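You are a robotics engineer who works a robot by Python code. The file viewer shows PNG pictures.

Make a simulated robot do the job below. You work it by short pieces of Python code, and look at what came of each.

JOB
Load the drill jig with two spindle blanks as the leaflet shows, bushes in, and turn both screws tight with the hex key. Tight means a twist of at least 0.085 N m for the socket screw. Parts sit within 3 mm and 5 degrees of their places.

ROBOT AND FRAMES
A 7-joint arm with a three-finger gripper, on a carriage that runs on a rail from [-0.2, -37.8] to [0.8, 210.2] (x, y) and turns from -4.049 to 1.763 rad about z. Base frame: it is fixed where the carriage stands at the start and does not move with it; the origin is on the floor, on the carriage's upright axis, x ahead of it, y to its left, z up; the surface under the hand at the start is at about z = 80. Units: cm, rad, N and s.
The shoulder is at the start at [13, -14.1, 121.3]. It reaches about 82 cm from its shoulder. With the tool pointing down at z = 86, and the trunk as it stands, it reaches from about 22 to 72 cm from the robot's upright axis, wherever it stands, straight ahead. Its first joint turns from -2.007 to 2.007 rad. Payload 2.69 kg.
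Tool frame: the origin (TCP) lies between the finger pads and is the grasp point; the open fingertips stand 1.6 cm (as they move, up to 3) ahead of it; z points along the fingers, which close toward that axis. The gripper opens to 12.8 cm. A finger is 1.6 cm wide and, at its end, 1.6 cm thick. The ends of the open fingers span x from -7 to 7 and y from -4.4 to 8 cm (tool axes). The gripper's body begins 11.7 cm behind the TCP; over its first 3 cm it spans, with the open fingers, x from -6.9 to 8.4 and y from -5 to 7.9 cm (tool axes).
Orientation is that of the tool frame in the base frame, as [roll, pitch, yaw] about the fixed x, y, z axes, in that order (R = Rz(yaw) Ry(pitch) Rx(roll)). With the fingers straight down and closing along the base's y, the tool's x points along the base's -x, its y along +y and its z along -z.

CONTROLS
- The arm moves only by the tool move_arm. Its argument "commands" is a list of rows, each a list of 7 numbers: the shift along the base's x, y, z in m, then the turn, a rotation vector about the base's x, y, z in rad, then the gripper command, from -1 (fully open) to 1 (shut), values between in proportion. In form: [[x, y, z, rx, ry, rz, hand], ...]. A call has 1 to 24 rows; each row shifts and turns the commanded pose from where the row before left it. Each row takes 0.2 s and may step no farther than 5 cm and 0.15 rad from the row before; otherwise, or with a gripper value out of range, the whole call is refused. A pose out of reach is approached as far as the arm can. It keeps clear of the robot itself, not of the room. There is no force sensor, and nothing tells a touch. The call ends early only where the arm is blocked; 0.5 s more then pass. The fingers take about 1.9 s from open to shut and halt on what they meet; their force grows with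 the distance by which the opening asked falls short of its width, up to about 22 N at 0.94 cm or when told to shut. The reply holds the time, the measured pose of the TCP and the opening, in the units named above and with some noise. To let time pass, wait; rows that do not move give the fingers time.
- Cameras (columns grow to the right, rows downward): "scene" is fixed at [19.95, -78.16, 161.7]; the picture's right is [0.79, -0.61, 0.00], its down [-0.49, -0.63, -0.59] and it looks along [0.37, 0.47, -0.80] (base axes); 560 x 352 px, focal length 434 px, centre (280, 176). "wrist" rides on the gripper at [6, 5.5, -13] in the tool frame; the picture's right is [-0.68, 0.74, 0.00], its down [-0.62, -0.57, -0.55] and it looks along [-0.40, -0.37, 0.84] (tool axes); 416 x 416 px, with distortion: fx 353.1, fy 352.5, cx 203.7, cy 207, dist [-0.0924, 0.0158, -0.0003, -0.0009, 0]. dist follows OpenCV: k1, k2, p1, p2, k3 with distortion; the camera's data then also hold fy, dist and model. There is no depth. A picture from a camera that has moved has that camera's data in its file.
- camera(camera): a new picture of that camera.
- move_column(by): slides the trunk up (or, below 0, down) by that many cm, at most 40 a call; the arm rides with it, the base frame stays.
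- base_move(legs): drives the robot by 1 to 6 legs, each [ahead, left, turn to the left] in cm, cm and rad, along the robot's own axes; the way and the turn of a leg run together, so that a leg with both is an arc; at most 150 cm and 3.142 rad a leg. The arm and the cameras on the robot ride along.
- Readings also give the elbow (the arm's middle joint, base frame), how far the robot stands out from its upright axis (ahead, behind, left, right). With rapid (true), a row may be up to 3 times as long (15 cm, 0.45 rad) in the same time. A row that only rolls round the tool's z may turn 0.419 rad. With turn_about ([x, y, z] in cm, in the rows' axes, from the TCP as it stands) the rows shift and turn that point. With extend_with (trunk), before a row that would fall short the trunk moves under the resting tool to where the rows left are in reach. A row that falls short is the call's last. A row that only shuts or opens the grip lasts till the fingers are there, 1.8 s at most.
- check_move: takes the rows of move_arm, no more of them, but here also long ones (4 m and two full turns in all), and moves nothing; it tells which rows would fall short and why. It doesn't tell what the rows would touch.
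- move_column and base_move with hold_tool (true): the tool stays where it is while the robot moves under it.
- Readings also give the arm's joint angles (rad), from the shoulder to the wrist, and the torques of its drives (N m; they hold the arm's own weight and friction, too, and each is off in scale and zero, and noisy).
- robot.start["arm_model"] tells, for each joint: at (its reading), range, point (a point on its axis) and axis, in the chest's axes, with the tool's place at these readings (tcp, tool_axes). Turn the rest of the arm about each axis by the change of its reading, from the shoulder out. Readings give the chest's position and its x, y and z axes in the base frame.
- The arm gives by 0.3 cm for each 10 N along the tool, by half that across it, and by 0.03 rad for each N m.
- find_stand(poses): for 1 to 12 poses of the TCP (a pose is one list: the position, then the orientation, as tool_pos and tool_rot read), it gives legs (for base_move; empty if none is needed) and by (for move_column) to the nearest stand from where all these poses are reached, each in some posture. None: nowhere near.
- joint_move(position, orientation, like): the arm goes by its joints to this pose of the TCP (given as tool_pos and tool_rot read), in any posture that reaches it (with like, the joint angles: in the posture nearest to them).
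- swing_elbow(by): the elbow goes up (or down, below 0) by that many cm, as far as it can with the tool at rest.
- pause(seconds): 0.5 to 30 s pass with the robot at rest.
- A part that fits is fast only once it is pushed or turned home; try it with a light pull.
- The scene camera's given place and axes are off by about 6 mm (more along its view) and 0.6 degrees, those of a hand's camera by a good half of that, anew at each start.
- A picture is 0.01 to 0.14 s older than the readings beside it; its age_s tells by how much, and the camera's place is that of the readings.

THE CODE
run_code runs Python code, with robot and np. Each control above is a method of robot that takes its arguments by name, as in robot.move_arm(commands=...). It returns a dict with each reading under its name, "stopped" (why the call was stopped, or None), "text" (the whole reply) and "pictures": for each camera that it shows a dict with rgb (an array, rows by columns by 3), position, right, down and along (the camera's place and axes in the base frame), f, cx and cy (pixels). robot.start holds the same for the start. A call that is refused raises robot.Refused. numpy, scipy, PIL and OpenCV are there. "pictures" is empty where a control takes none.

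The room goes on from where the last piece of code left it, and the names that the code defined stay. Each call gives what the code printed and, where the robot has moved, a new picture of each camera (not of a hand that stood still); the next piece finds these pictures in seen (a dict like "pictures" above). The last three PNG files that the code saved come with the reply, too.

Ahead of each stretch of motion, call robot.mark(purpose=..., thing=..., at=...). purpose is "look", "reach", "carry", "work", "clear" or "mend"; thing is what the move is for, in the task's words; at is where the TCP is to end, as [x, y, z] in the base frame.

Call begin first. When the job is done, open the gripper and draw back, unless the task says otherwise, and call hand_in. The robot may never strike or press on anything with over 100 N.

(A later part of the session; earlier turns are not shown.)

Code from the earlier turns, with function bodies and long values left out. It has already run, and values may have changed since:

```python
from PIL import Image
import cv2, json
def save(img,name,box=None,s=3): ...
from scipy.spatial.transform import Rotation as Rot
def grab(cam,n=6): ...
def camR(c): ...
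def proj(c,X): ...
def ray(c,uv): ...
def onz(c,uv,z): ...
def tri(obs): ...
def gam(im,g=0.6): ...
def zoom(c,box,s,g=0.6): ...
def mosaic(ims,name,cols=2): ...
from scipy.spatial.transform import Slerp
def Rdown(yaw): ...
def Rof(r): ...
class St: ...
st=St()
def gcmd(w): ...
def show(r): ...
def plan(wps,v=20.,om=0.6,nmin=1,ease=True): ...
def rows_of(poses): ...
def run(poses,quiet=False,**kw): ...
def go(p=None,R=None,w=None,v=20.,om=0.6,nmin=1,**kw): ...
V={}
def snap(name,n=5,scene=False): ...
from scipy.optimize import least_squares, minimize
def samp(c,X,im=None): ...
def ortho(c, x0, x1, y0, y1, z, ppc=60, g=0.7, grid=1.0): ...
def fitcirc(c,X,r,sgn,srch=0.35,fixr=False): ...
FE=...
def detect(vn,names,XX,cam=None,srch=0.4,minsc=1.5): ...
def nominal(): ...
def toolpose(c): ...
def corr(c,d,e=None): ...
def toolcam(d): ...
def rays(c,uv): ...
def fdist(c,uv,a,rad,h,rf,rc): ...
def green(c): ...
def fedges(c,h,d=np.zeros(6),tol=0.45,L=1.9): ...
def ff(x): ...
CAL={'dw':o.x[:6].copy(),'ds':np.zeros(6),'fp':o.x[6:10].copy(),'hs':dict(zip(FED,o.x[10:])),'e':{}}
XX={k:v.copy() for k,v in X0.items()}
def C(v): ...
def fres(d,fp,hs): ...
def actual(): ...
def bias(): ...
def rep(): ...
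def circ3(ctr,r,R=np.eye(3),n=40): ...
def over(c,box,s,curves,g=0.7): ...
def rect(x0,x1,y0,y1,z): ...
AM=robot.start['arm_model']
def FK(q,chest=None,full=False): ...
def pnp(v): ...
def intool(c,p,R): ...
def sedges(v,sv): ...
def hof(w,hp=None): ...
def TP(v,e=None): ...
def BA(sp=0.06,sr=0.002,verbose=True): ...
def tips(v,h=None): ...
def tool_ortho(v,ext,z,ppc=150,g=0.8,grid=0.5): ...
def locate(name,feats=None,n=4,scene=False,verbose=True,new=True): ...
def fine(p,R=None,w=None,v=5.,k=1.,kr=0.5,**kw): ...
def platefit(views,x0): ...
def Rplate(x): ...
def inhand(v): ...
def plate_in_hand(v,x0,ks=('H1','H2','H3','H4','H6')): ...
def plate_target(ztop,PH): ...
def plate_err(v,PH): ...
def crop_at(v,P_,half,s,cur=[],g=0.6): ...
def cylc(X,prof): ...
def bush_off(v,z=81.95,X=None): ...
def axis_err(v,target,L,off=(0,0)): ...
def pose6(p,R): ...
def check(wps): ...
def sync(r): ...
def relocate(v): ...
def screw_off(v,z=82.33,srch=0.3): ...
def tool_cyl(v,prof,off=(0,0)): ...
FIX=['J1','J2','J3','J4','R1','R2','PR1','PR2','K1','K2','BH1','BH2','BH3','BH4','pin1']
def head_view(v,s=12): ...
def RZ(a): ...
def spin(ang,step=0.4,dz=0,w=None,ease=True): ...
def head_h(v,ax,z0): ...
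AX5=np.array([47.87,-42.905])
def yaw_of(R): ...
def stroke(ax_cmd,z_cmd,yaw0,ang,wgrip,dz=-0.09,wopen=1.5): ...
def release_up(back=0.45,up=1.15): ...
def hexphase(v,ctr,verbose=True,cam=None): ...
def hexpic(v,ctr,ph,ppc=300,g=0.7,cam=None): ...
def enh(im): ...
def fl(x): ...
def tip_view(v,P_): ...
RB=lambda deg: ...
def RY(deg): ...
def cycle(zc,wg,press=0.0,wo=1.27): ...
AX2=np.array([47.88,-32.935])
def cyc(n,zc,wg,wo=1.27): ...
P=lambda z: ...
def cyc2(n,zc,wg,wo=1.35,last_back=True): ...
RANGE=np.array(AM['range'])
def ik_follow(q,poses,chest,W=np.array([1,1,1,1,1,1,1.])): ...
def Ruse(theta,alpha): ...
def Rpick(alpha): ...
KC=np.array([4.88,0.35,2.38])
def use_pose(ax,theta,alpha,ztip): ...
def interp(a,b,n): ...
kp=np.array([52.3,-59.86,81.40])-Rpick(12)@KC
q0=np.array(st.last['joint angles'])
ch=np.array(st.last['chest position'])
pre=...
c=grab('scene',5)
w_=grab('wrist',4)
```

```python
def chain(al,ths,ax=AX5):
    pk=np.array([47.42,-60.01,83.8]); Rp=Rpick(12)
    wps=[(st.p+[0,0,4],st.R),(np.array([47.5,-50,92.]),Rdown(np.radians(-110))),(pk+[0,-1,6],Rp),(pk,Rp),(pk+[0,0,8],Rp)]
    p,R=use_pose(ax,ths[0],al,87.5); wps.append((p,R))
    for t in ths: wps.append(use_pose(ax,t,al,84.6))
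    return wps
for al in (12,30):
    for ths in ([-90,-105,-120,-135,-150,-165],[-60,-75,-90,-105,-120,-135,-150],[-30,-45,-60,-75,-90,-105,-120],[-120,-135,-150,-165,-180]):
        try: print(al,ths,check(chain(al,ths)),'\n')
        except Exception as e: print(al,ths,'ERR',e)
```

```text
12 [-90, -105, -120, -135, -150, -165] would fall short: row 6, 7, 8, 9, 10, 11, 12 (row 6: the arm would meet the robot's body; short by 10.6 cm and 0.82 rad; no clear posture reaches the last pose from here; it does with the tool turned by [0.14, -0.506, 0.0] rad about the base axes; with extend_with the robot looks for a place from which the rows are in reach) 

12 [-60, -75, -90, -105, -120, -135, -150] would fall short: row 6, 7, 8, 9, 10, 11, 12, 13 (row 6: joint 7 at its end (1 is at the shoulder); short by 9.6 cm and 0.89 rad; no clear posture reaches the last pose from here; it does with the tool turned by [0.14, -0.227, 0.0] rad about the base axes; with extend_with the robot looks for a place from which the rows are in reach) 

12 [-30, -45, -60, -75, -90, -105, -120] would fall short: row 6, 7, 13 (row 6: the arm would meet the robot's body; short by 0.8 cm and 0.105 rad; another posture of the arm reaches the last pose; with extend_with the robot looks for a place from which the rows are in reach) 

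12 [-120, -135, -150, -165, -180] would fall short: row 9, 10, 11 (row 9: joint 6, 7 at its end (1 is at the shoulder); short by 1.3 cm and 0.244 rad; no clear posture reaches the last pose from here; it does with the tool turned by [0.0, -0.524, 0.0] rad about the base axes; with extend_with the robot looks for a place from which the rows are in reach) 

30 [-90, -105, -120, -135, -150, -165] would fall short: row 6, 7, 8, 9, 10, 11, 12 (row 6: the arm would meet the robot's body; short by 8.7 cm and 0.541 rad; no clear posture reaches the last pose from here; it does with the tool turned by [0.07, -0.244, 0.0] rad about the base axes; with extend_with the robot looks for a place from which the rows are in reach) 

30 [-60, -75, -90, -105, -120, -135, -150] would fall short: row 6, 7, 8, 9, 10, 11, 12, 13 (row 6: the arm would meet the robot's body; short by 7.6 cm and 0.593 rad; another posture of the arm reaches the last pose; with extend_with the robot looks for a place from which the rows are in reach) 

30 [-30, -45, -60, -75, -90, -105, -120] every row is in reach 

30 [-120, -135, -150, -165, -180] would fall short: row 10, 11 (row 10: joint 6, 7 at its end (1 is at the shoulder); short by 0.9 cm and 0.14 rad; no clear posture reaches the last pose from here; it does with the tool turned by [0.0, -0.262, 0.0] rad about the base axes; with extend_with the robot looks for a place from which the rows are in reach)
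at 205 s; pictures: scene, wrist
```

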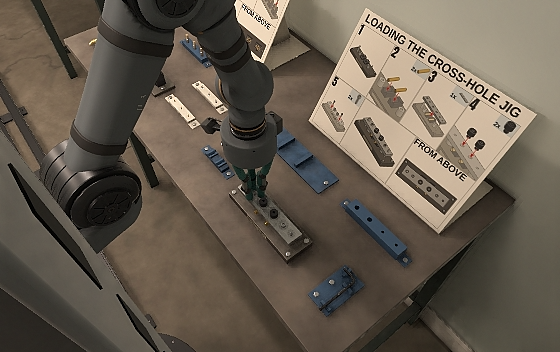

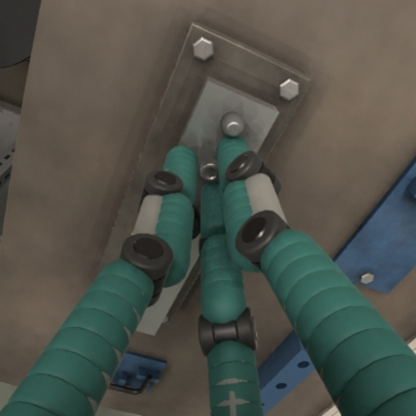

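```python
pk=np.array([47.42,-60.01,83.8])
for al in (12,20,30):
    for ths in ([0,-30,-60,-90,-120],[-20,-50,-80,-110,-140],[-30,-60,-90,-120],[-45,-75,-105,-135],[-50,-80,-110]):
        P=[pose6(*use_pose(ax,t,al,84.6)) for ax in (AX5,AX2) for t in ths]
        r=robot.find_stand(poses=P); r2=robot.find_stand(poses=P+[pose6(pk,Rpick(12))])
        print(al,ths,r['text'].replace('\n',' | '),' ||with pick: ',r2['text'].replace('\n',' | '))
```

```text
12 [0, -30, -60, -90, -120] legs: [[0.03, 22.42, 0.0], [0.0, 0.0, -0.262]] | by: 0.0  ||with pick:  legs: [[0.02, 7.42, 0.0]] | by: 10.0
12 [-20, -50, -80, -110, -140] legs: [[0.03, 22.42, 0.0], [0.0, 0.0, -0.262]] | by: 0.0  ||with pick:  legs: None | by: None
12 [-30, -60, -90, -120] legs: [[0.03, 29.92, 0.0]] | by: 0.0  ||with pick:  legs: [[0.0, 0.0, 0.262]] | by: 0.0
12 [-45, -75, -105, -135] legs: [[0.02, 14.92, 0.0]] | by: 0.0  ||with pick:  legs: [[0.02, 14.92, 0.0], [0.0, 0.0, -0.262]] | by: 0.0
12 [-50, -80, -110] legs: [[0.02, 7.42, 0.0]] | by: 0.0  ||with pick:  legs: [] | by: 0.0
20 [0, -30, -60, -90, -120] legs: [[0.02, 15.03, 0.0]] | by: 10.0  ||with pick:  legs: [] | by: 10.0
20 [-20, -50, -80, -110, -140] legs: [[0.03, 29.92, 0.0]] | by: 0.0  ||with pick:  legs: None | by: None
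20 [-30, -60, -90, -120] legs: [[0.02, 15.03, 0.0]] | by: 10.0  ||with pick:  legs: [] | by: 10.0
20 [-45, -75, -105, -135] legs: [[0.03, 29.92, 0.0]] | by: 0.0  ||with pick:  legs: [[0.02, 14.92, 0.0], [0.0, 0.0, -0.262]] | by: 10.0
20 [-50, -80, -110] legs: [] | by: 0.0  ||with pick:  legs: [] | by: 0.0
30 [0, -30, -60, -90, -120] legs: [[0.02, 7.42, 0.0]] | by: 10.0  ||with pick:  legs: [] | by: 10.0
30 [-20, -50, -80, -110, -140] legs: [[0.02, 7.42, 0.0]] | by: 10.0  ||with pick:  legs: [[0.02, 7.42, 0.0]] | by: 10.0
30 [-30, -60, -90, -120] legs: [[0.02, 7.42, 0.0]] | by: 10.0  ||with pick:  legs: [] | by: 10.0
30 [-45, -75, -105, -135] legs: [[0.02, 14.92, 0.0]] | by: 10.0  ||with pick:  legs: [] | by: 10.0
30 [-50, -80, -110] legs: [[0.02, 7.42, 0.0]] | by: 10.0  ||with pick:  legs: [] | by: 10.0
at 205 s; pictures: scene, wrist
```

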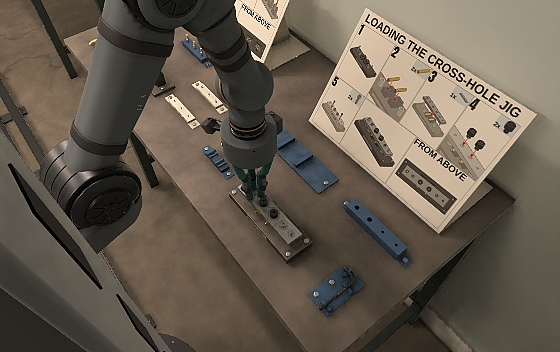

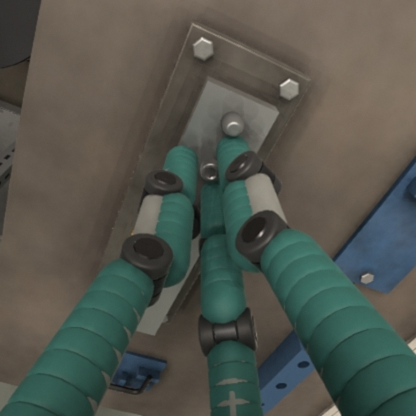

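```python
robot.mark(purpose='clear',thing='second screw',at=[47.9,-32.9,97.3])
r=robot.move_column(by=10); sync(r); print(r['text'])
st.R=Rdown(np.radians(-24.6)) if np.linalg.norm(Rot.from_matrix(Rof(r)@Rdown(np.radians(-24.6)).T).as_rotvec())<0.03 else st.R
def chain(al,ths,ax=AX5):
    pk=np.array([47.42,-60.01,83.8]); Rp=Rpick(12)
    wps=[(np.array([47.5,-50,92.]),Rdown(np.radians(-110))),(pk+[0,-1,6],Rp),(pk,Rp),(pk+[0,0,8],Rp)]
    p,R=use_pose(ax,ths[0],al,87.5); wps.append((p,R))
    for t in ths: wps.append(use_pose(ax,t,al,84.6))
    return wps
for al in (12,30):
  for ax in (AX5,AX2):
    for ths in ([-60,-75,-90,-105,-120,-135,-150],[-30,-45,-60,-75,-90,-105,-120,-135],[0,-15,-30,-45,-60,-75,-90,-105,-120,-135],[-120,-135,-150,-165,-180]):
        try: print(al,ax,ths[0],check(chain(al,ths,ax))[:150])
        except Exception as e: print(al,ths,'ERR',e)
```

```text
time_s: 207.0
tool_pos: [47.87, -32.91, 97.14]
tool_rot: [-3.14, -0.003, 2.715]
grip_width: 1.33
joint angles: [-0.223, 0.19, 0.487, 2.356, -0.087, 0.349, 0.365]
joint torques: [0.35, -0.35, -9.87, -1.85, -0.1, 0.06, -0.01]
elbow: [37.64, -33.13, 146.58]
trunk travel left (down, up): [-84.5, 14.5]
robot x, y, heading: [-0.03, -37.03, -0.001]
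stands out: [55.2, 21.9, 268.4, 21.9]
chest position: [-0.23, -37.21, 122.61]
chest axes: [[1.0, -0.0033, -0.0001], [0.0033, 1.0, -0.0001], [0.0001, 0.0001, 1.0]]
12 [ 47.87 -42.91] -60 would fall short: row 5, 6, 7, 8, 9, 10, 11, 12 (row 5: joint 2, 7 at its end (1 is at the shoulder); short by 10.3 cm and 0.96 rad; no clear posture 
12 [ 47.87 -42.91] -30 would fall short: row 12, 13 (row 12: joint 5 at its end (1 is at the shoulder); short by 1.1 cm and 0.175 rad; the last pose is in reach with the tru
12 [ 47.87 -42.91] 0 would fall short: row 8, 9, 10, 11, 12, 13, 14, 15 (row 8: the arm would meet the robot's body; short by 1.8 cm and 0.314 rad; the last pose is in rea
12 [ 47.87 -42.91] -120 would fall short: row 7, 8, 9, 10 (row 7: joint 7 at its end (1 is at the shoulder); short by 0.8 cm and 0.14 rad; no clear posture reaches the last p
12 [ 47.88 -32.94] -60 would fall short: row 5, 6, 7, 8, 9, 10, 11, 12 (row 5: joint 7 at its end (1 is at the shoulder); short by 16.9 cm and 1.012 rad; no clear posture re
12 [ 47.88 -32.94] -30 would fall short: row 6, 11, 12, 13 (row 6: the arm would meet the robot's body; short by 2.5 cm and 0.0 rad; no clear posture reaches the last pose f
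12 [ 47.88 -32.94] 0 would fall short: row 9, 10, 11, 12, 13, 14, 15 (row 9: joint 5 at its end (1 is at the shoulder); short by 1.0 cm and 0.192 rad; no clear posture rea
12 [ 47.88 -32.94] -120 would fall short: row 5, 6, 7, 8, 9, 10 (row 5: joint 6, 7 at its end (1 is at the shoulder); short by 0.4 cm and 0.017 rad; no clear posture reaches 
30 [ 47.87 -42.91] -60 would fall short: row 5, 6, 7, 8, 9, 10, 11, 12 (row 5: joint 2, 7 at its end (1 is at the shoulder); short by 8.6 cm and 0.663 rad; another posture o
30 [ 47.87 -42.91] -30 would fall short: row 13 (row 13: joint 5 at its end (1 is at the shoulder); short by 1.6 cm and 0.279 rad; another posture of the arm reaches the las
30 [ 47.87 -42.91] 0 would fall short: row 15 (row 15: joint 5 at its end (1 is at the shoulder); short by 1.4 cm and 0.279 rad; another posture of the arm reaches the las
30 [ 47.87 -42.91] -120 would fall short: row 9, 10 (row 9: joint 6, 7 at its end (1 is at the shoulder); short by 1.3 cm and 0.244 rad; no clear posture reaches the last pos
30 [ 47.88 -32.94] -60 would fall short: row 5, 6, 7, 8, 9, 10, 11, 12 (row 5: the arm would meet the robot's body; short by 14.5 cm and 0.716 rad; the last pose is in reach
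30 [ 47.88 -32.94] -30 would fall short: row 12, 13 (row 12: joint 5 at its end (1 is at the shoulder); short by 1.3 cm and 0.262 rad; another posture of the arm reaches the
30 [ 47.88 -32.94] 0 would fall short: row 14, 15 (row 14: joint 5 at its end (1 is at the shoulder); short by 1.3 cm and 0.262 rad; another posture of the arm reaches the
30 [ 47.88 -32.94] -120 would fall short: row 5, 6, 7, 8, 9, 10 (row 5: the arm would meet the robot's body; short by 14.6 cm and 0.611 rad; no clear posture reaches the last
at 207 s; pictures: scene, wrist
```

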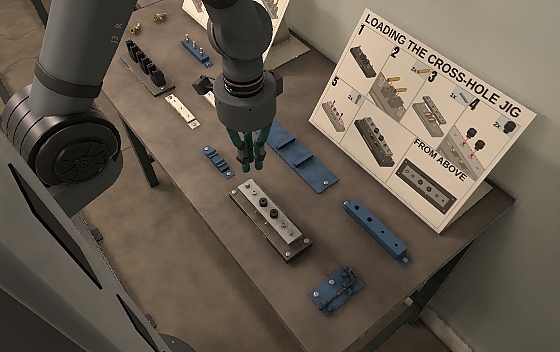

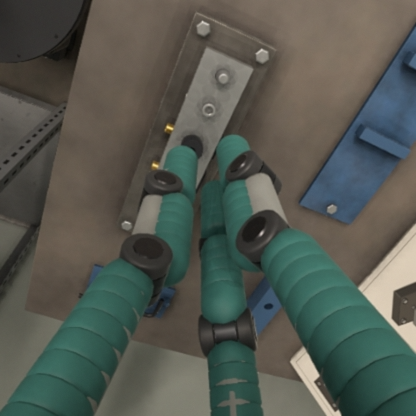

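```python
AL=10; Rp=Rpick(AL); pk=np.array([47.42,-59.95,83.75])
hov=pk-Rp[:,2]*3.5
robot.mark(purpose='reach',thing='hex key',at=[47.4,-59.9,83.7])
wps=[(np.array([47.65,-48.5,93.]),Rdown(np.radians(-105)),1.7),(hov,Rp,1.9)]
print(check([(a,b) for a,b,c in wps]))
r=run(plan(wps,v=20,om=0.68))
locate('w72',scene=True)
c=C('w72')
key=[np.array([[43.1,-59.86,81.4],[52.3,-59.86,81.4],[52.3,-56.57,81.4]])]
save(V['w72']['rgb'],'w.png',s=2)
Image.fromarray(ortho(c,41,55,-63,-54,81.4,ppc=80,g=0.6)).save('o.png')
```

```text
every row is in reach
t 211.8 pos [47.54, -60.7, 87.23] cmd [ 47.42 -60.56  87.2 ] rot err [0.004, 0.0, 0.005] w 1.89 stop None
  q [0.122, 0.667, 0.99, 1.81, 0.124, 0.562, 1.955] tq [0.01, 0.22, -14.09, -1.46, 0.18, 0.19, -0.02]
  w72 at [ 47.54 -60.76  87.24] bias [ 0.12 -0.2   0.04] rot [0.0062, -0.0004, 0.0064] {}
at 212 s; pictures: scene, wrist, w.png, o.png
```

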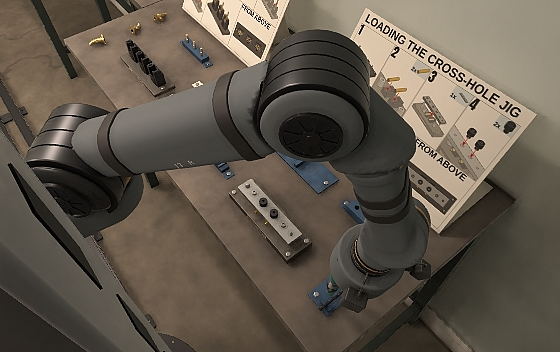

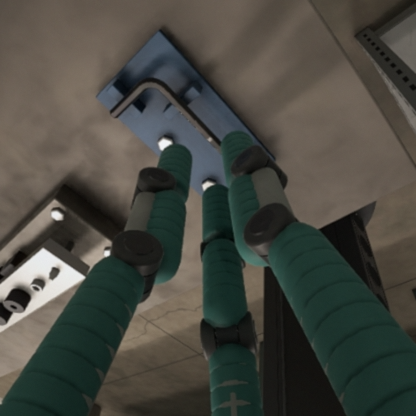

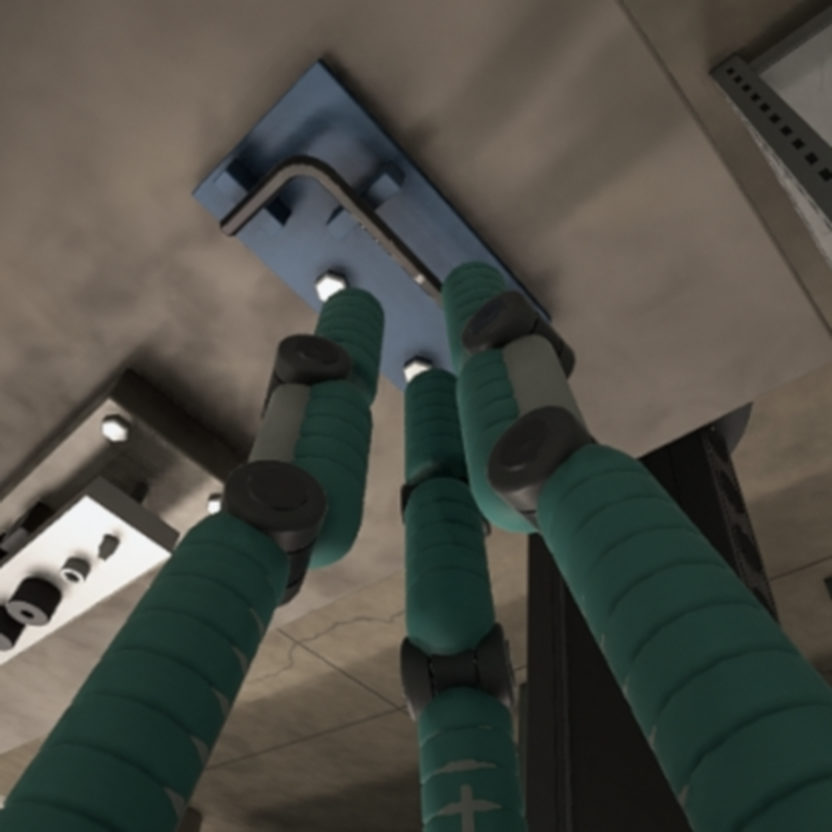

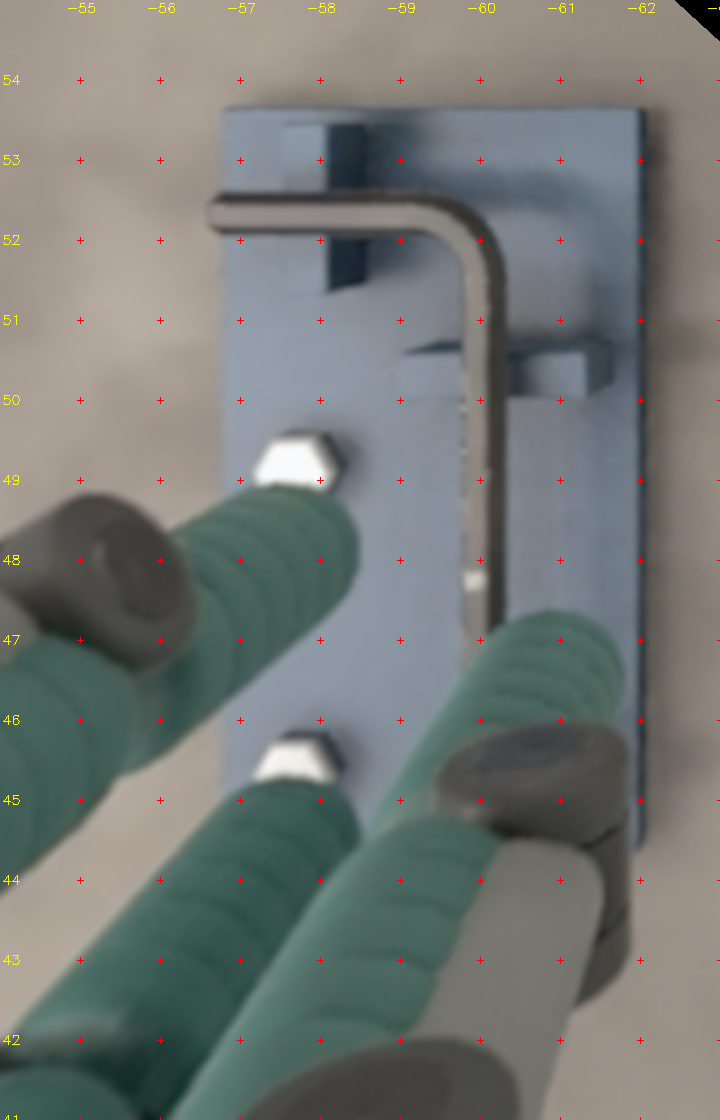

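```python
print(FE, FIX)
XX['sA']=np.r_[AX5,84.93]; XX['sB']=np.r_[AX2,84.91]
ims=[]
for k,r_ in (('J3',0.45),('J4',0.45),('K1',0.45),('K2',0.45),('sA',0.5),('pin2',0.3)):
    ims.append(crop_at('w72',XX[k],20,10,[circ3(XX[k],r_)],g=0.8))
mosaic(ims,'m.png',3)
# older views with the key
c=[]
for v in V:
    if 'dist' in V[v]:
        cc=C(v); P_=np.array([[52.3,-59.86,81.4],[43.1,-59.86,81.4]])
        if ((P_-cc['position'])@cc['along']>0.75*np.linalg.norm(P_-cc['position'],axis=1)).all():
            uv=proj(cc,P_)
            if uv.min()>0 and uv.max()<416: c.append((v,round(float(np.linalg.norm(cc['position']-P_.mean(0))),1)))
print(c)
```

```text
{'J1': (0.5, 1), 'J2': (0.5, 1), 'J3': (0.5, 1), 'J4': (0.5, 1), 'post1': (0.92, 1), 'post2': (0.92, 1), 'H1': (0.5, -1), 'H2': (0.31, -1), 'H3': (0.5, -1), 'H4': (0.5, -1), 'H5': (0.31, -1), 'H6': (0.31, -1), 'R1': (0.5, 1), 'R2': (0.5, 1), 'PR1': (0.5, 1), 'PR2': (0.5, 1), 'K1': (0.5, 1), 'K2': (0.5, 1), 'B0': (0.45, 1), 'BH1': (0.5, -1), 'BH2': (0.5, -1), 'BH3': (0.3, -1), 'BH4': (0.3, -1), 'pin1': (0.32, 1), 'bush1': (0.8, -1), 'bush2': (0.8, -1), 'b1h': (0.22, -1), 'b2h': (0.22, -1), 'P2': (0.31, -1), 'P3': (0.5, -1), 'P4': (0.5, -1), 'P5': (0.31, -1)} ['J1', 'J2', 'J3', 'J4', 'R1', 'R2', 'PR1', 'PR2', 'K1', 'K2', 'BH1', 'BH2', 'BH3', 'BH4', 'pin1']
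[('w0', 62.9), ('w23', 38.5), ('w26', 33.3), ('w27', 33.3), ('w36', 25.6), ('w37', 25.7), ('w48', 30.8), ('w62', 40.3), ('w63', 40.3), ('w64', 40.0), ('w65', 39.5), ('w69', 39.1), ('w70', 38.9), ('w71', 38.9), ('w72', 20.2)]
at 212 s; pictures: m.png
```

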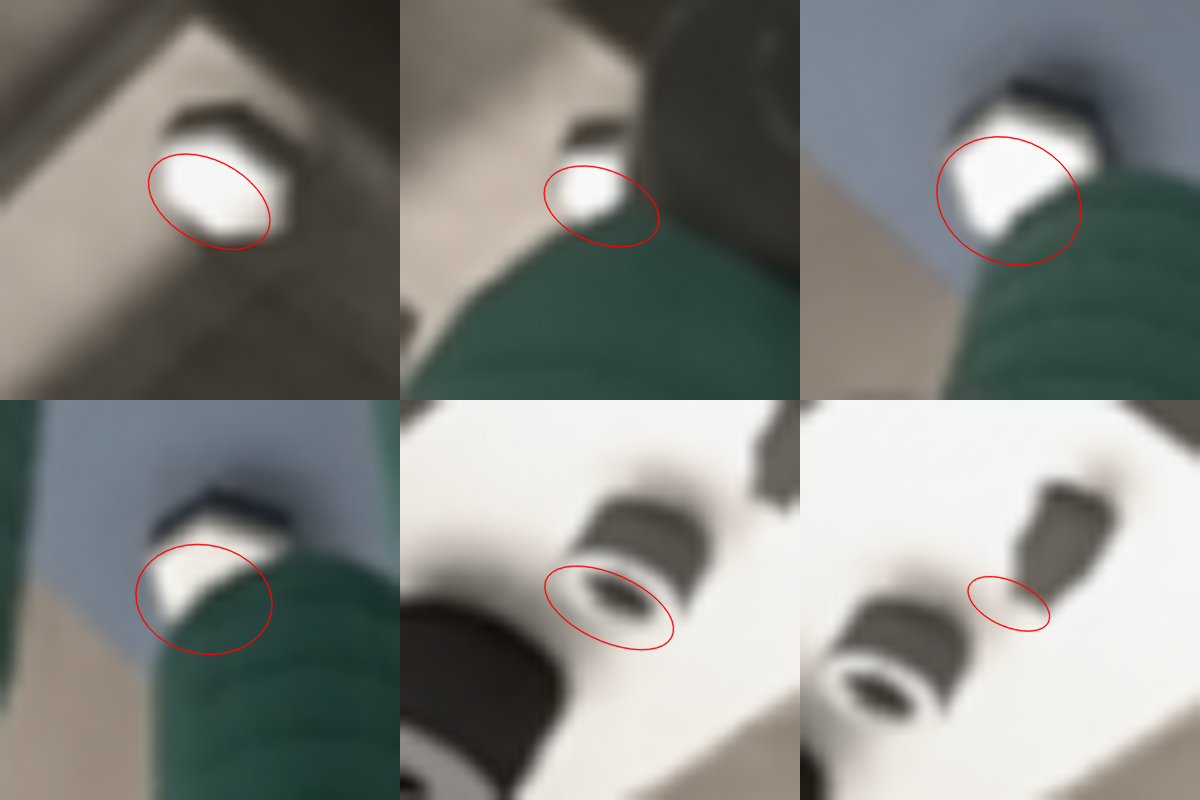

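```python
def pnp_manual(name,ob,sig=0.3,verbose=True):
    c=V[name]; p,R=toolpose(c); e0=np.r_[(c['tp']-p)/2,Rot.from_matrix(c['tR']@R.T).as_rotvec()/3]
    f=lambda e:np.r_[np.ravel([proj(corr(c,CAL['dw'],e),X)[0]-u for X,u in ob])/sig,(e-e0)[:3]/0.07,(e-e0)[3:]/0.0017]
    e=least_squares(f,e0,loss='soft_l1').x; CAL['e'][name]=e; cam=C(name)
    p,R=TP(name); st.b=p-st.p; st.B=R@st.R.T; st.ap,st.aR=p,R
    if verbose: print(name,'at',p,'bias',st.b,'rot',Rot.from_matrix(st.B).as_rotvec().round(4).tolist(),[(proj(cam,X)[0]-u).round(1).tolist() for X,u in ob])
c=C('w72')
ob=[(XX[k],proj(c,XX[k])[0]+d) for k,d in (('J3',(1.3,-1.5)),('sA',(1.0,-1.2)),('K1',(1.1,-2.6)),('K2',(1.3,-2.6)))]
pnp_manual('w72',ob)
ims=[ortho(C(v),42,54.5,-62.5,-55,81.4,ppc=60,g=0.6) for v in ('w72','w36','w48')]
mosaic(ims,'m.png',3)
ims=[ortho(C(v),42,54.5,-62.5,-55,80.3,ppc=60,g=0.6) for v in ('w72','w36','w48')]
mosaic(ims,'m2.png',3)
```

```text
w72 at [ 47.48 -60.61  87.29] bias [ 0.06 -0.05  0.09] rot [0.0063, 0.0008, 0.004] [[-0.3, -0.2], [0.1, -0.2], [0.1, 0.2], [0.0, 0.3]]
at 212 s; pictures: m.png, m2.png
```

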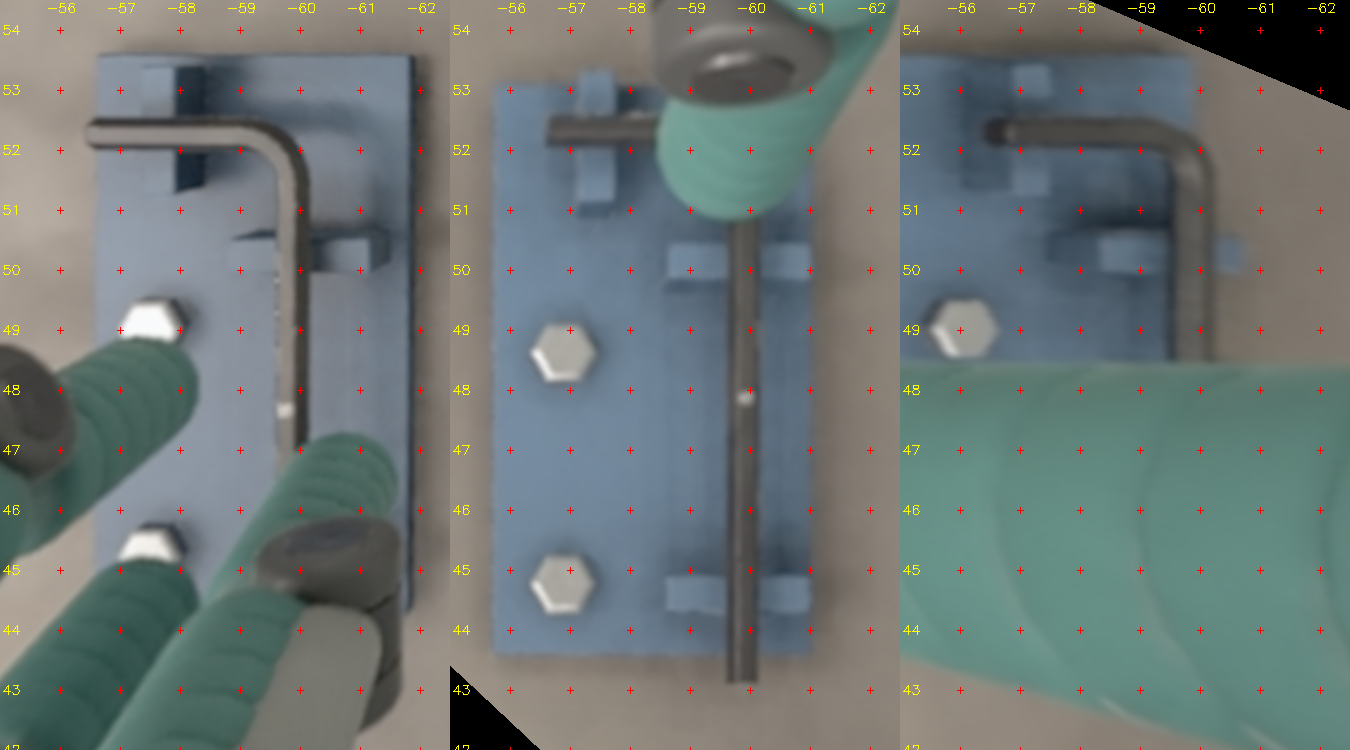

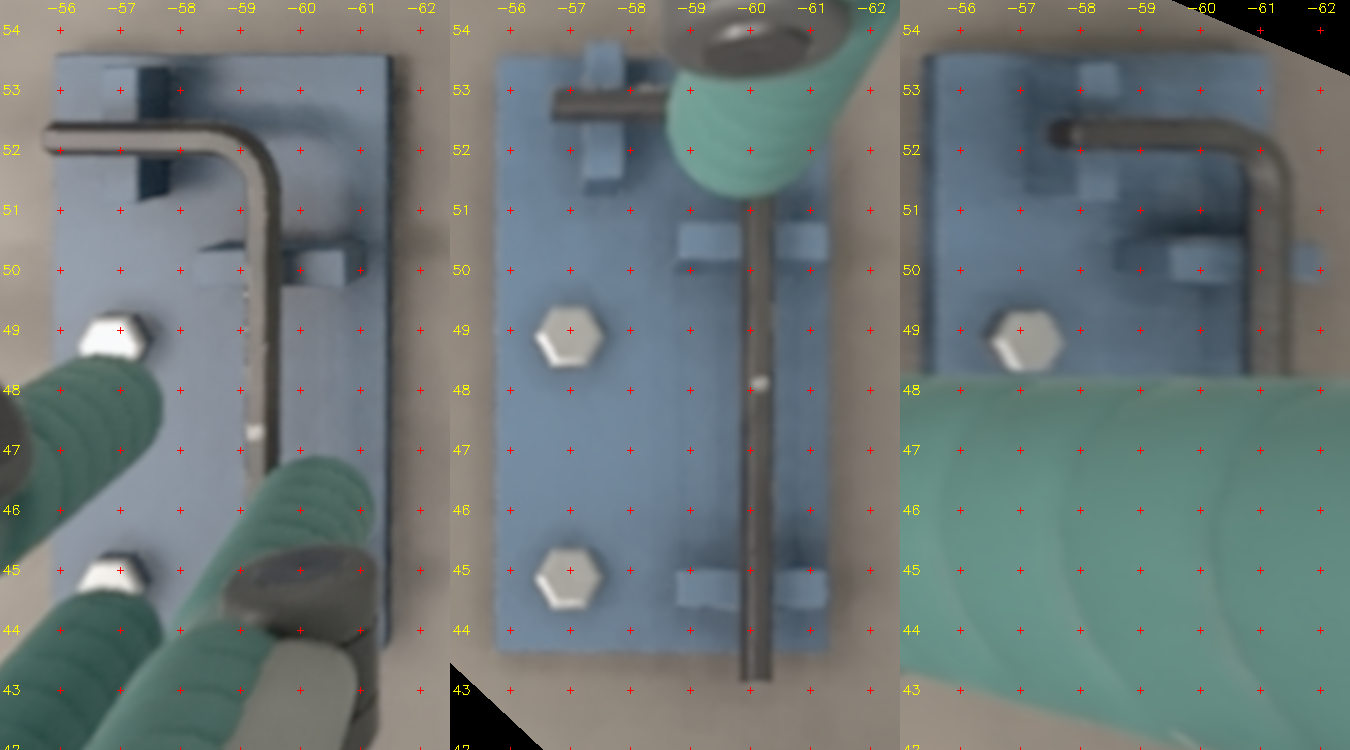

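```python
KEY=np.array([47.42,-59.87,81.43])
pk=KEY-Rp@[0,0.39,hof(1.2)-0.75]; print(pk)
r=go(pk-Rp[:,2]*1.2-st.b,Rp,1.9,v=6)
snap('w73'); CAL['e']['w73']=CAL['e']['w72'].copy()
c=C('w73'); print(TP('w73')[0], pk-Rp[:,2]*1.2)
def keycur(corner=np.array([52.3,-59.87,81.43]),R=np.eye(3)):
    # R columns: toward corner, short arm, normal
    out=[]
    for a in np.radians(np.arange(0,360,60)):
        u,n=0.289*np.cos(a),0.289*np.sin(a); rb=0.9; t=np.linspace(0,np.pi/2,8)
        P_=[[-9.2,-u,n]]+[[-rb+(rb+u)*np.sin(s),rb-(rb+u)*np.cos(s),n] for s in t]+[[u,3.29,n]]
        out.append(corner+np.array(P_)@R.T)
    return out
Image.fromarray(over(c,(80,20,300,240),5,keycur()[:4]+[(t,(255,255,0)) for t in tips('w73')]+[circ3(XX['K1'],0.45),circ3(XX['K2'],0.45)],g=0.6)).save('o.png')
```

```text
[ 47.42 -59.85  83.54]
t 213.0 pos [47.33, -60.09, 84.82] cmd [ 47.36 -60.    84.63] rot err [0.004, 0.0, 0.006] w 1.89 stop None
  q [0.106, 0.679, 1.058, 1.796, 0.173, 0.499, 1.937] tq [-0.02, 0.27, -13.79, -1.05, 0.14, 0.19, -0.02]
[ 47.26 -59.98  84.83] [ 47.42 -60.05  84.72]
at 213 s; pictures: scene, wrist, o.png
```

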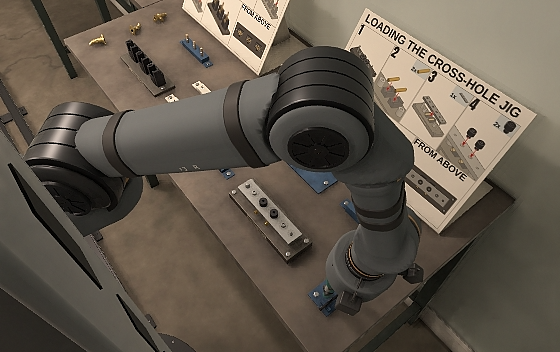

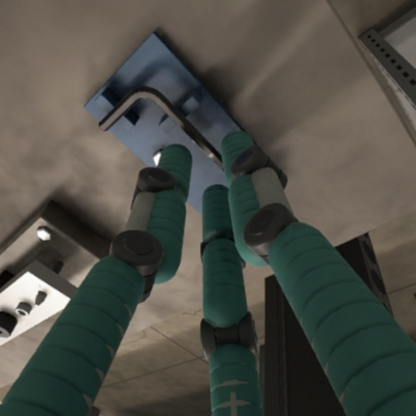

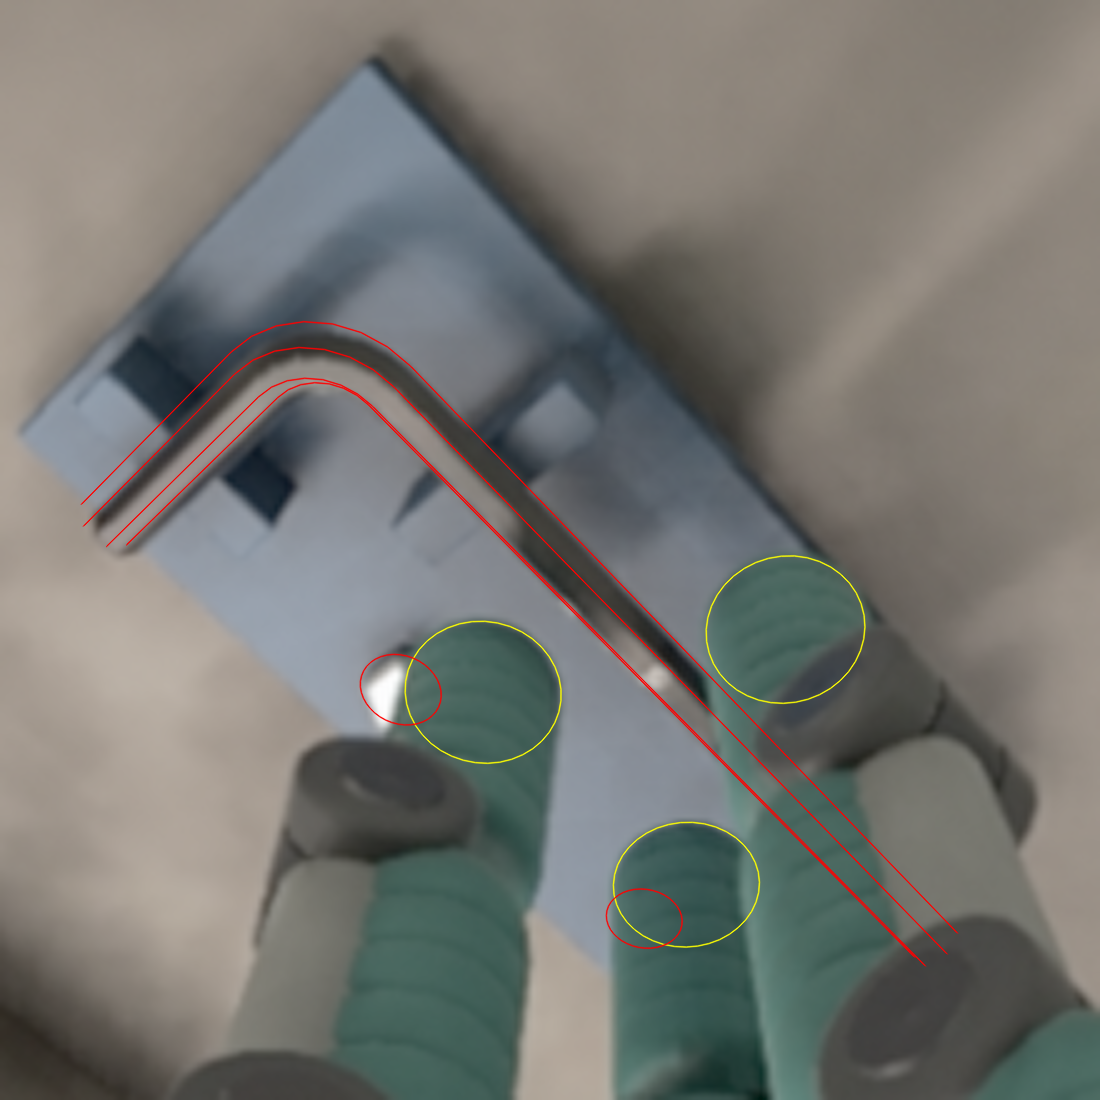

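```python
def patch(c,X,h=0.6,ppc=40):
    t=np.arange(-h,h+1e-6,1/ppc); Xg,Yg=np.meshgrid(X[0]+t,X[1]+t,indexing='ij')
    return samp(c,np.stack([Xg,Yg,np.full_like(Xg,X[2])],-1)).astype(np.float32)
def match(ref,cam,X,h=0.55,s=0.35,ppc=40):
    a=patch(C(ref),X,h,ppc); b=patch(cam,X,h+s,ppc)
    m=cv2.matchTemplate(b,a,cv2.TM_CCOEFF_NORMED); i,j=np.unravel_index(m.argmax(),m.shape)
    if min(i,j)==0 or i==m.shape[0]-1 or j==m.shape[1]-1: return None,0
    di=0.5*(m[i-1,j]-m[i+1,j])/(m[i-1,j]-2*m[i,j]+m[i+1,j]); dj=0.5*(m[i,j-1]-m[i,j+1])/(m[i,j-1]-2*m[i,j]+m[i,j+1])
    d=(np.array([i+di,j+dj])-(np.array(m.shape)-1)/2)/ppc
    return proj(cam,X+np.r_[d,0])[0],m.max()
def register(name,ref,pts,thr=0.8,verbose=True):
    cam=C(name); ob=[]
    for X in pts:
        X=np.array(X,float); u,s=match(ref,cam,X)
        if s>thr: ob.append((X,u))
        elif verbose: print('  skip',X,round(float(s),2))
    pnp_manual(name,ob,0.2,verbose)
HP=[[53.58,-61.33,80.17],[53.58,-55.75,80.17],XX['J3'],XX['sA'],[52.0,-59.6,81.6],[52.3,-56.7,81.5],[50.2,-60.7,81.5],[53.0,-57.6,81.5]]
register('w73','w72',HP)
print('wanted',pk-Rp[:,2]*1.2, 'key in tool',st.aR.T@(KEY-st.ap))
```

```text
w73 at [ 47.37 -60.04  84.88] bias [ 0.02 -0.04  0.25] rot [0.0051, -0.0006, 0.0057] [[0.1, 0.0], [0.0, 0.0], [0.1, -0.1], [-0.1, -0.0], [-0.4, -0.3], [0.0, -0.0], [0.6, 0.2], [-0.2, 0.1]]
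wanted [ 47.42 -60.05  84.72] key in tool [0.05 0.45 3.42]
at 213 s; pictures: none, as the robot has not moved
```

```python
r=go(pk-np.array([0.0,-0.04,0.2]),Rp,1.9,v=4)
snap('w74'); CAL['e']['w74']=CAL['e']['w73'].copy(); register('w74','w73',HP[:2]+HP[4:]+[XX['J3']])
print('wanted',pk, 'key in tool',st.aR.T@(KEY-st.ap))
Image.fromarray(over(C('w74'),(70,20,290,240),5,keycur()[:4]+[(t,(255,255,0)) for t in tips('w74')],g=0.6)).save('o.png')
```

```text
t 213.8 pos [47.36, -59.93, 83.57] cmd [ 47.42 -59.81  83.34] rot err [0.003, -0.002, 0.006] w 1.89 stop None
  q [0.103, 0.681, 1.096, 1.777, 0.194, 0.475, 1.93] tq [-0.16, 0.5, -12.46, -1.12, 0.11, 0.05, -0.03]
  skip [ 50.2 -60.7  81.5] 0.72
w74 at [ 47.4  -59.94  83.66] bias [-0.02 -0.13  0.33] rot [0.0043, -0.0019, 0.0058] [[0.0, -0.0], [0.0, -0.0], [0.0, 0.1], [-0.0, -0.0], [-0.1, 0.1], [-0.0, -0.0]]
wanted [ 47.42 -59.85  83.54] key in tool [0.02 0.33 2.21]
at 214 s; pictures: scene, wrist, o.png
```

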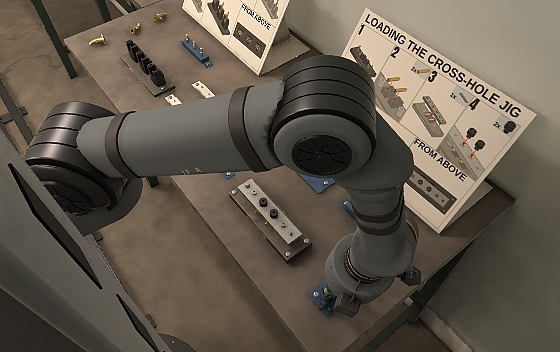

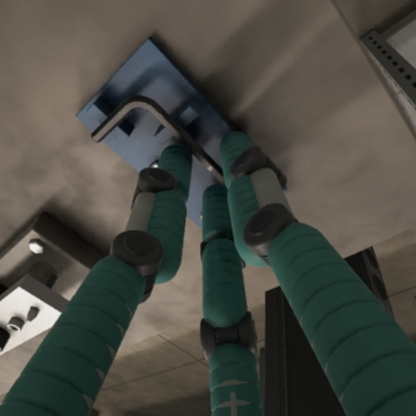

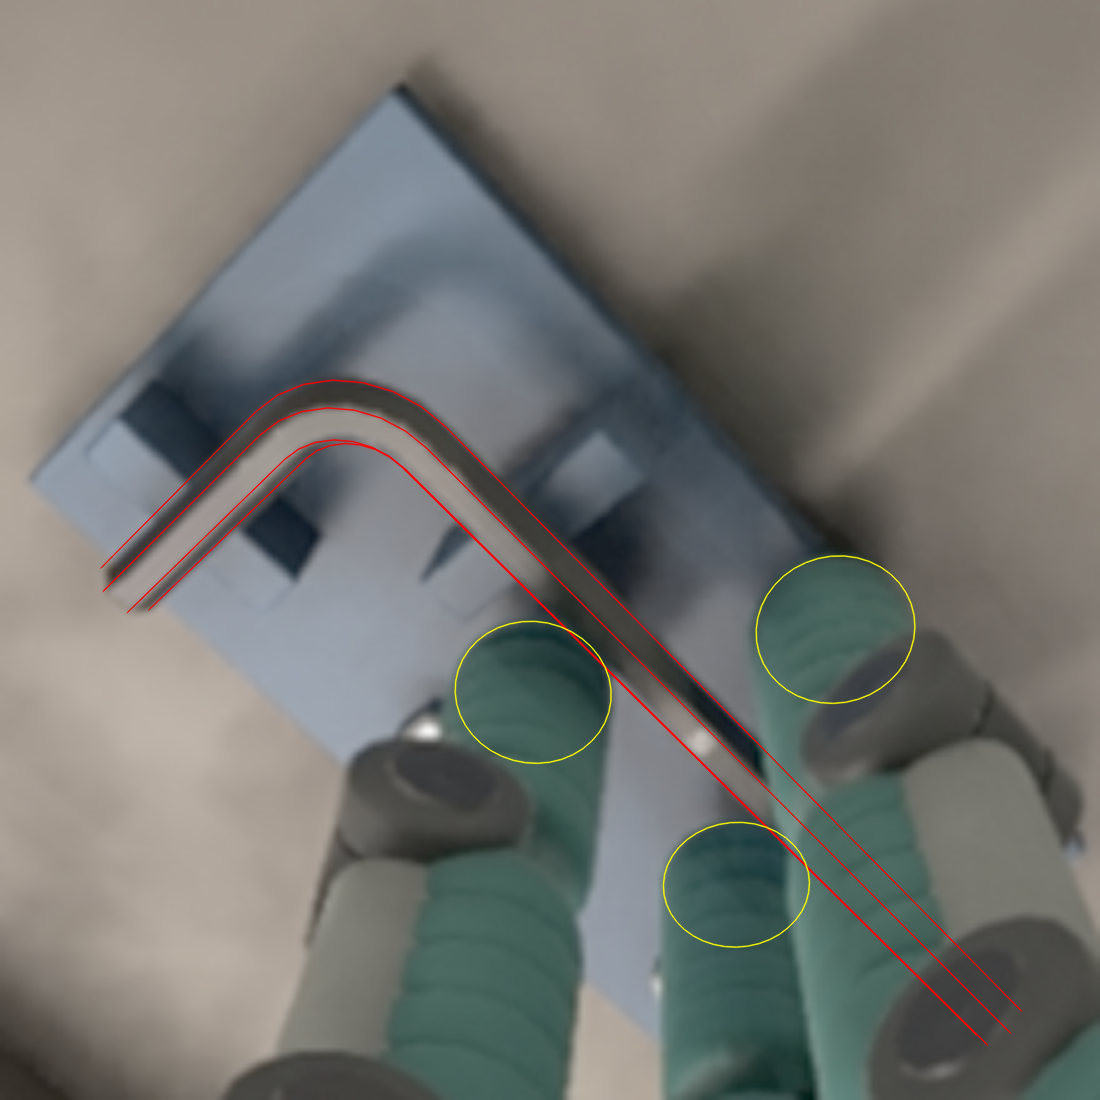

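```python
r=run([(st.p+[0,0.01,0.03],st.R,1.4),(st.p+[0,0.02,0.05],st.R,0.9),(st.p+[0,0.02,0.05],st.R,0.0),(st.p+[0,0.02,0.05],st.R,0.0)])
snap('w75'); CAL['e']['w75']=CAL['e']['w74'].copy(); register('w75','w74',HP[:2]+HP[7:]+[XX['J3'],[50.2,-60.9,81.5]])
print('key in tool',st.aR.T@(KEY-st.ap))
Image.fromarray(over(C('w75'),(70,20,290,240),5,keycur()[:4]+[(t,(255,255,0)) for t in tips('w75')],g=0.6)).save('o.png')
```

```text
t 215.4 pos [47.36, -59.72, 83.5] cmd [ 47.42 -59.79  83.39] rot err [0.001, -0.003, 0.007] w 1.26 stop None
  q [0.098, 0.688, 1.094, 1.785, 0.204, 0.466, 1.923] tq [0.71, 0.01, -13.72, -1.53, 0.06, 0.24, 0.01]
  skip [ 50.2 -60.9  81.5] 0.74
w75 at [ 47.31 -59.91  83.62] bias [-0.11 -0.12  0.23] rot [0.0028, -0.003, 0.006] [[0.2, 0.1], [0.1, 0.1], [-0.6, -0.6], [-0.0, 0.1]]
key in tool [0.1  0.35 2.16]
at 215 s; pictures: scene, wrist, o.png
```

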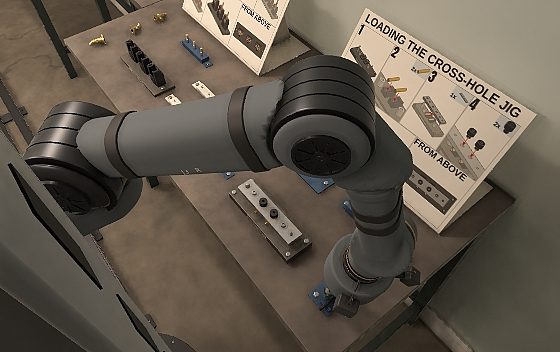

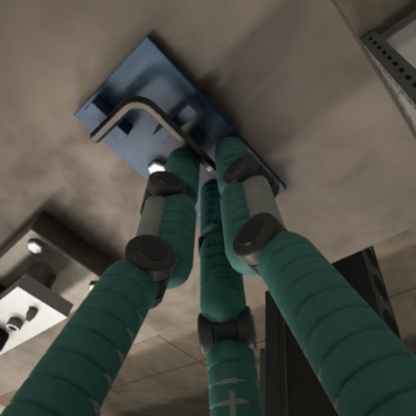

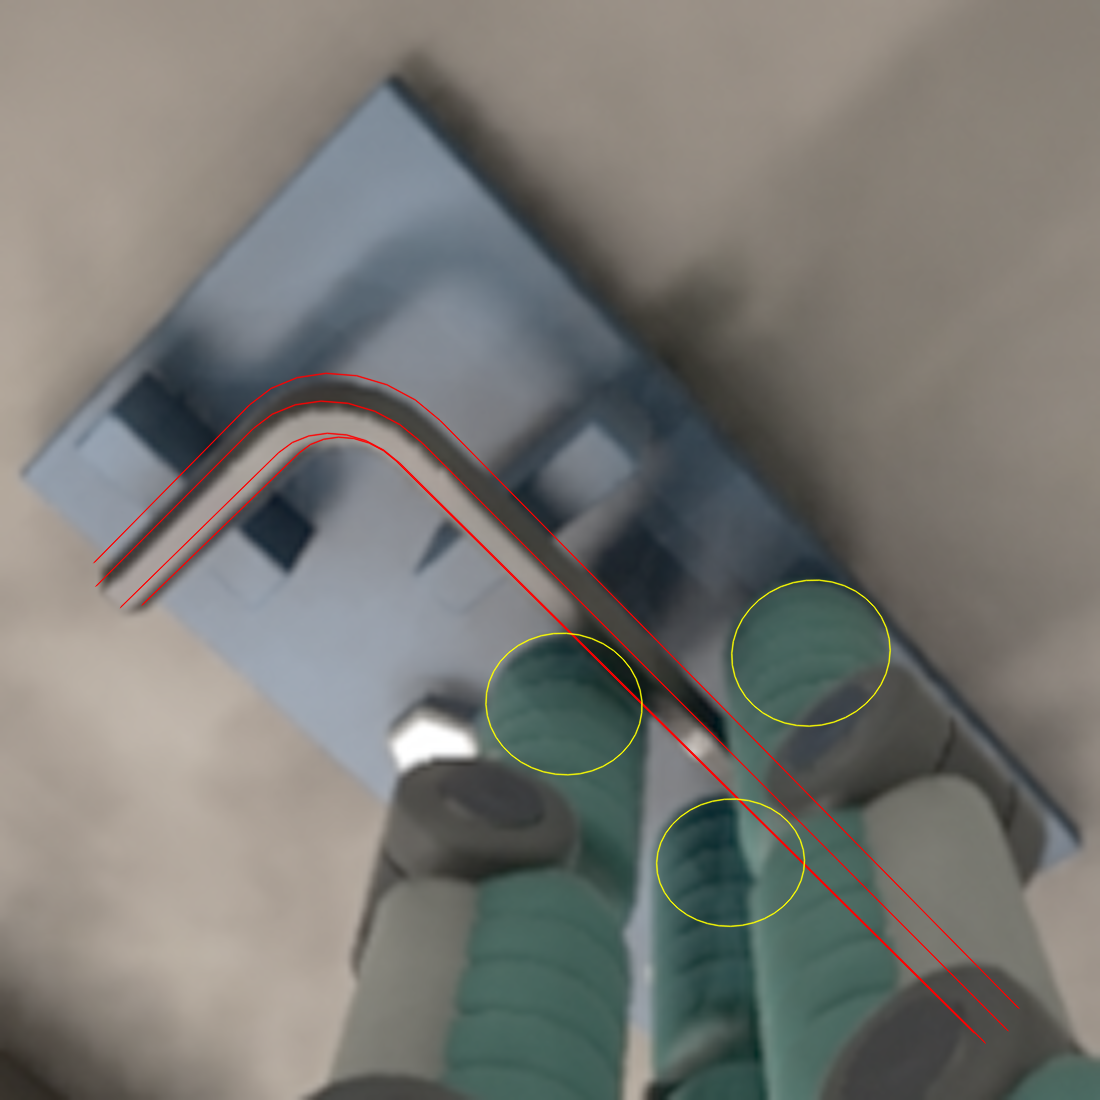

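```python
PICK=dict(cmd=st.p.copy(),R=st.R.copy(),ap=st.ap.copy(),aR=st.aR.copy())
robot.mark(purpose='carry',thing='hex key',at=[43.5,-44.5,88.2])
r=go(st.p+[0,0,3.5],None,0.0,v=7)
snap('w76')
TC=toolcam(CAL['dw'])
def tcam(v): c=dict(TC); c['f32']=V[v]['f32']; c['rgb']=V[v]['rgb']; return c
Kp=PICK['aR'].T@(np.array([52.3,-59.87,81.43])-PICK['ap']); KR=PICK['aR'].T@np.eye(3); print(Kp,KR)
mosaic([over(tcam(v),(80,80,240,200),4,keycur(Kp,KR)[:4],g=0.6) for v in ('w75','w76')]+[zoom(V[v],(80,80,240,200),4) for v in ('w75','w76')],'m.png',2)
```

```text
t 216.6 pos [47.23, -59.79, 87.04] cmd [ 47.42 -59.79  86.89] rot err [-0.001, -0.001, 0.007] w 1.22 stop None
  q [0.101, 0.679, 0.986, 1.836, 0.147, 0.531, 1.955] tq [1.06, -0.35, -13.51, -1.83, 0.12, 0.34, -0.05]
[4.98 0.38 2.17] [[ 1.    0.01  0.  ]
 [ 0.01 -0.98 -0.18]
 [ 0.    0.18 -0.98]]
at 217 s; pictures: scene, wrist, m.png
```

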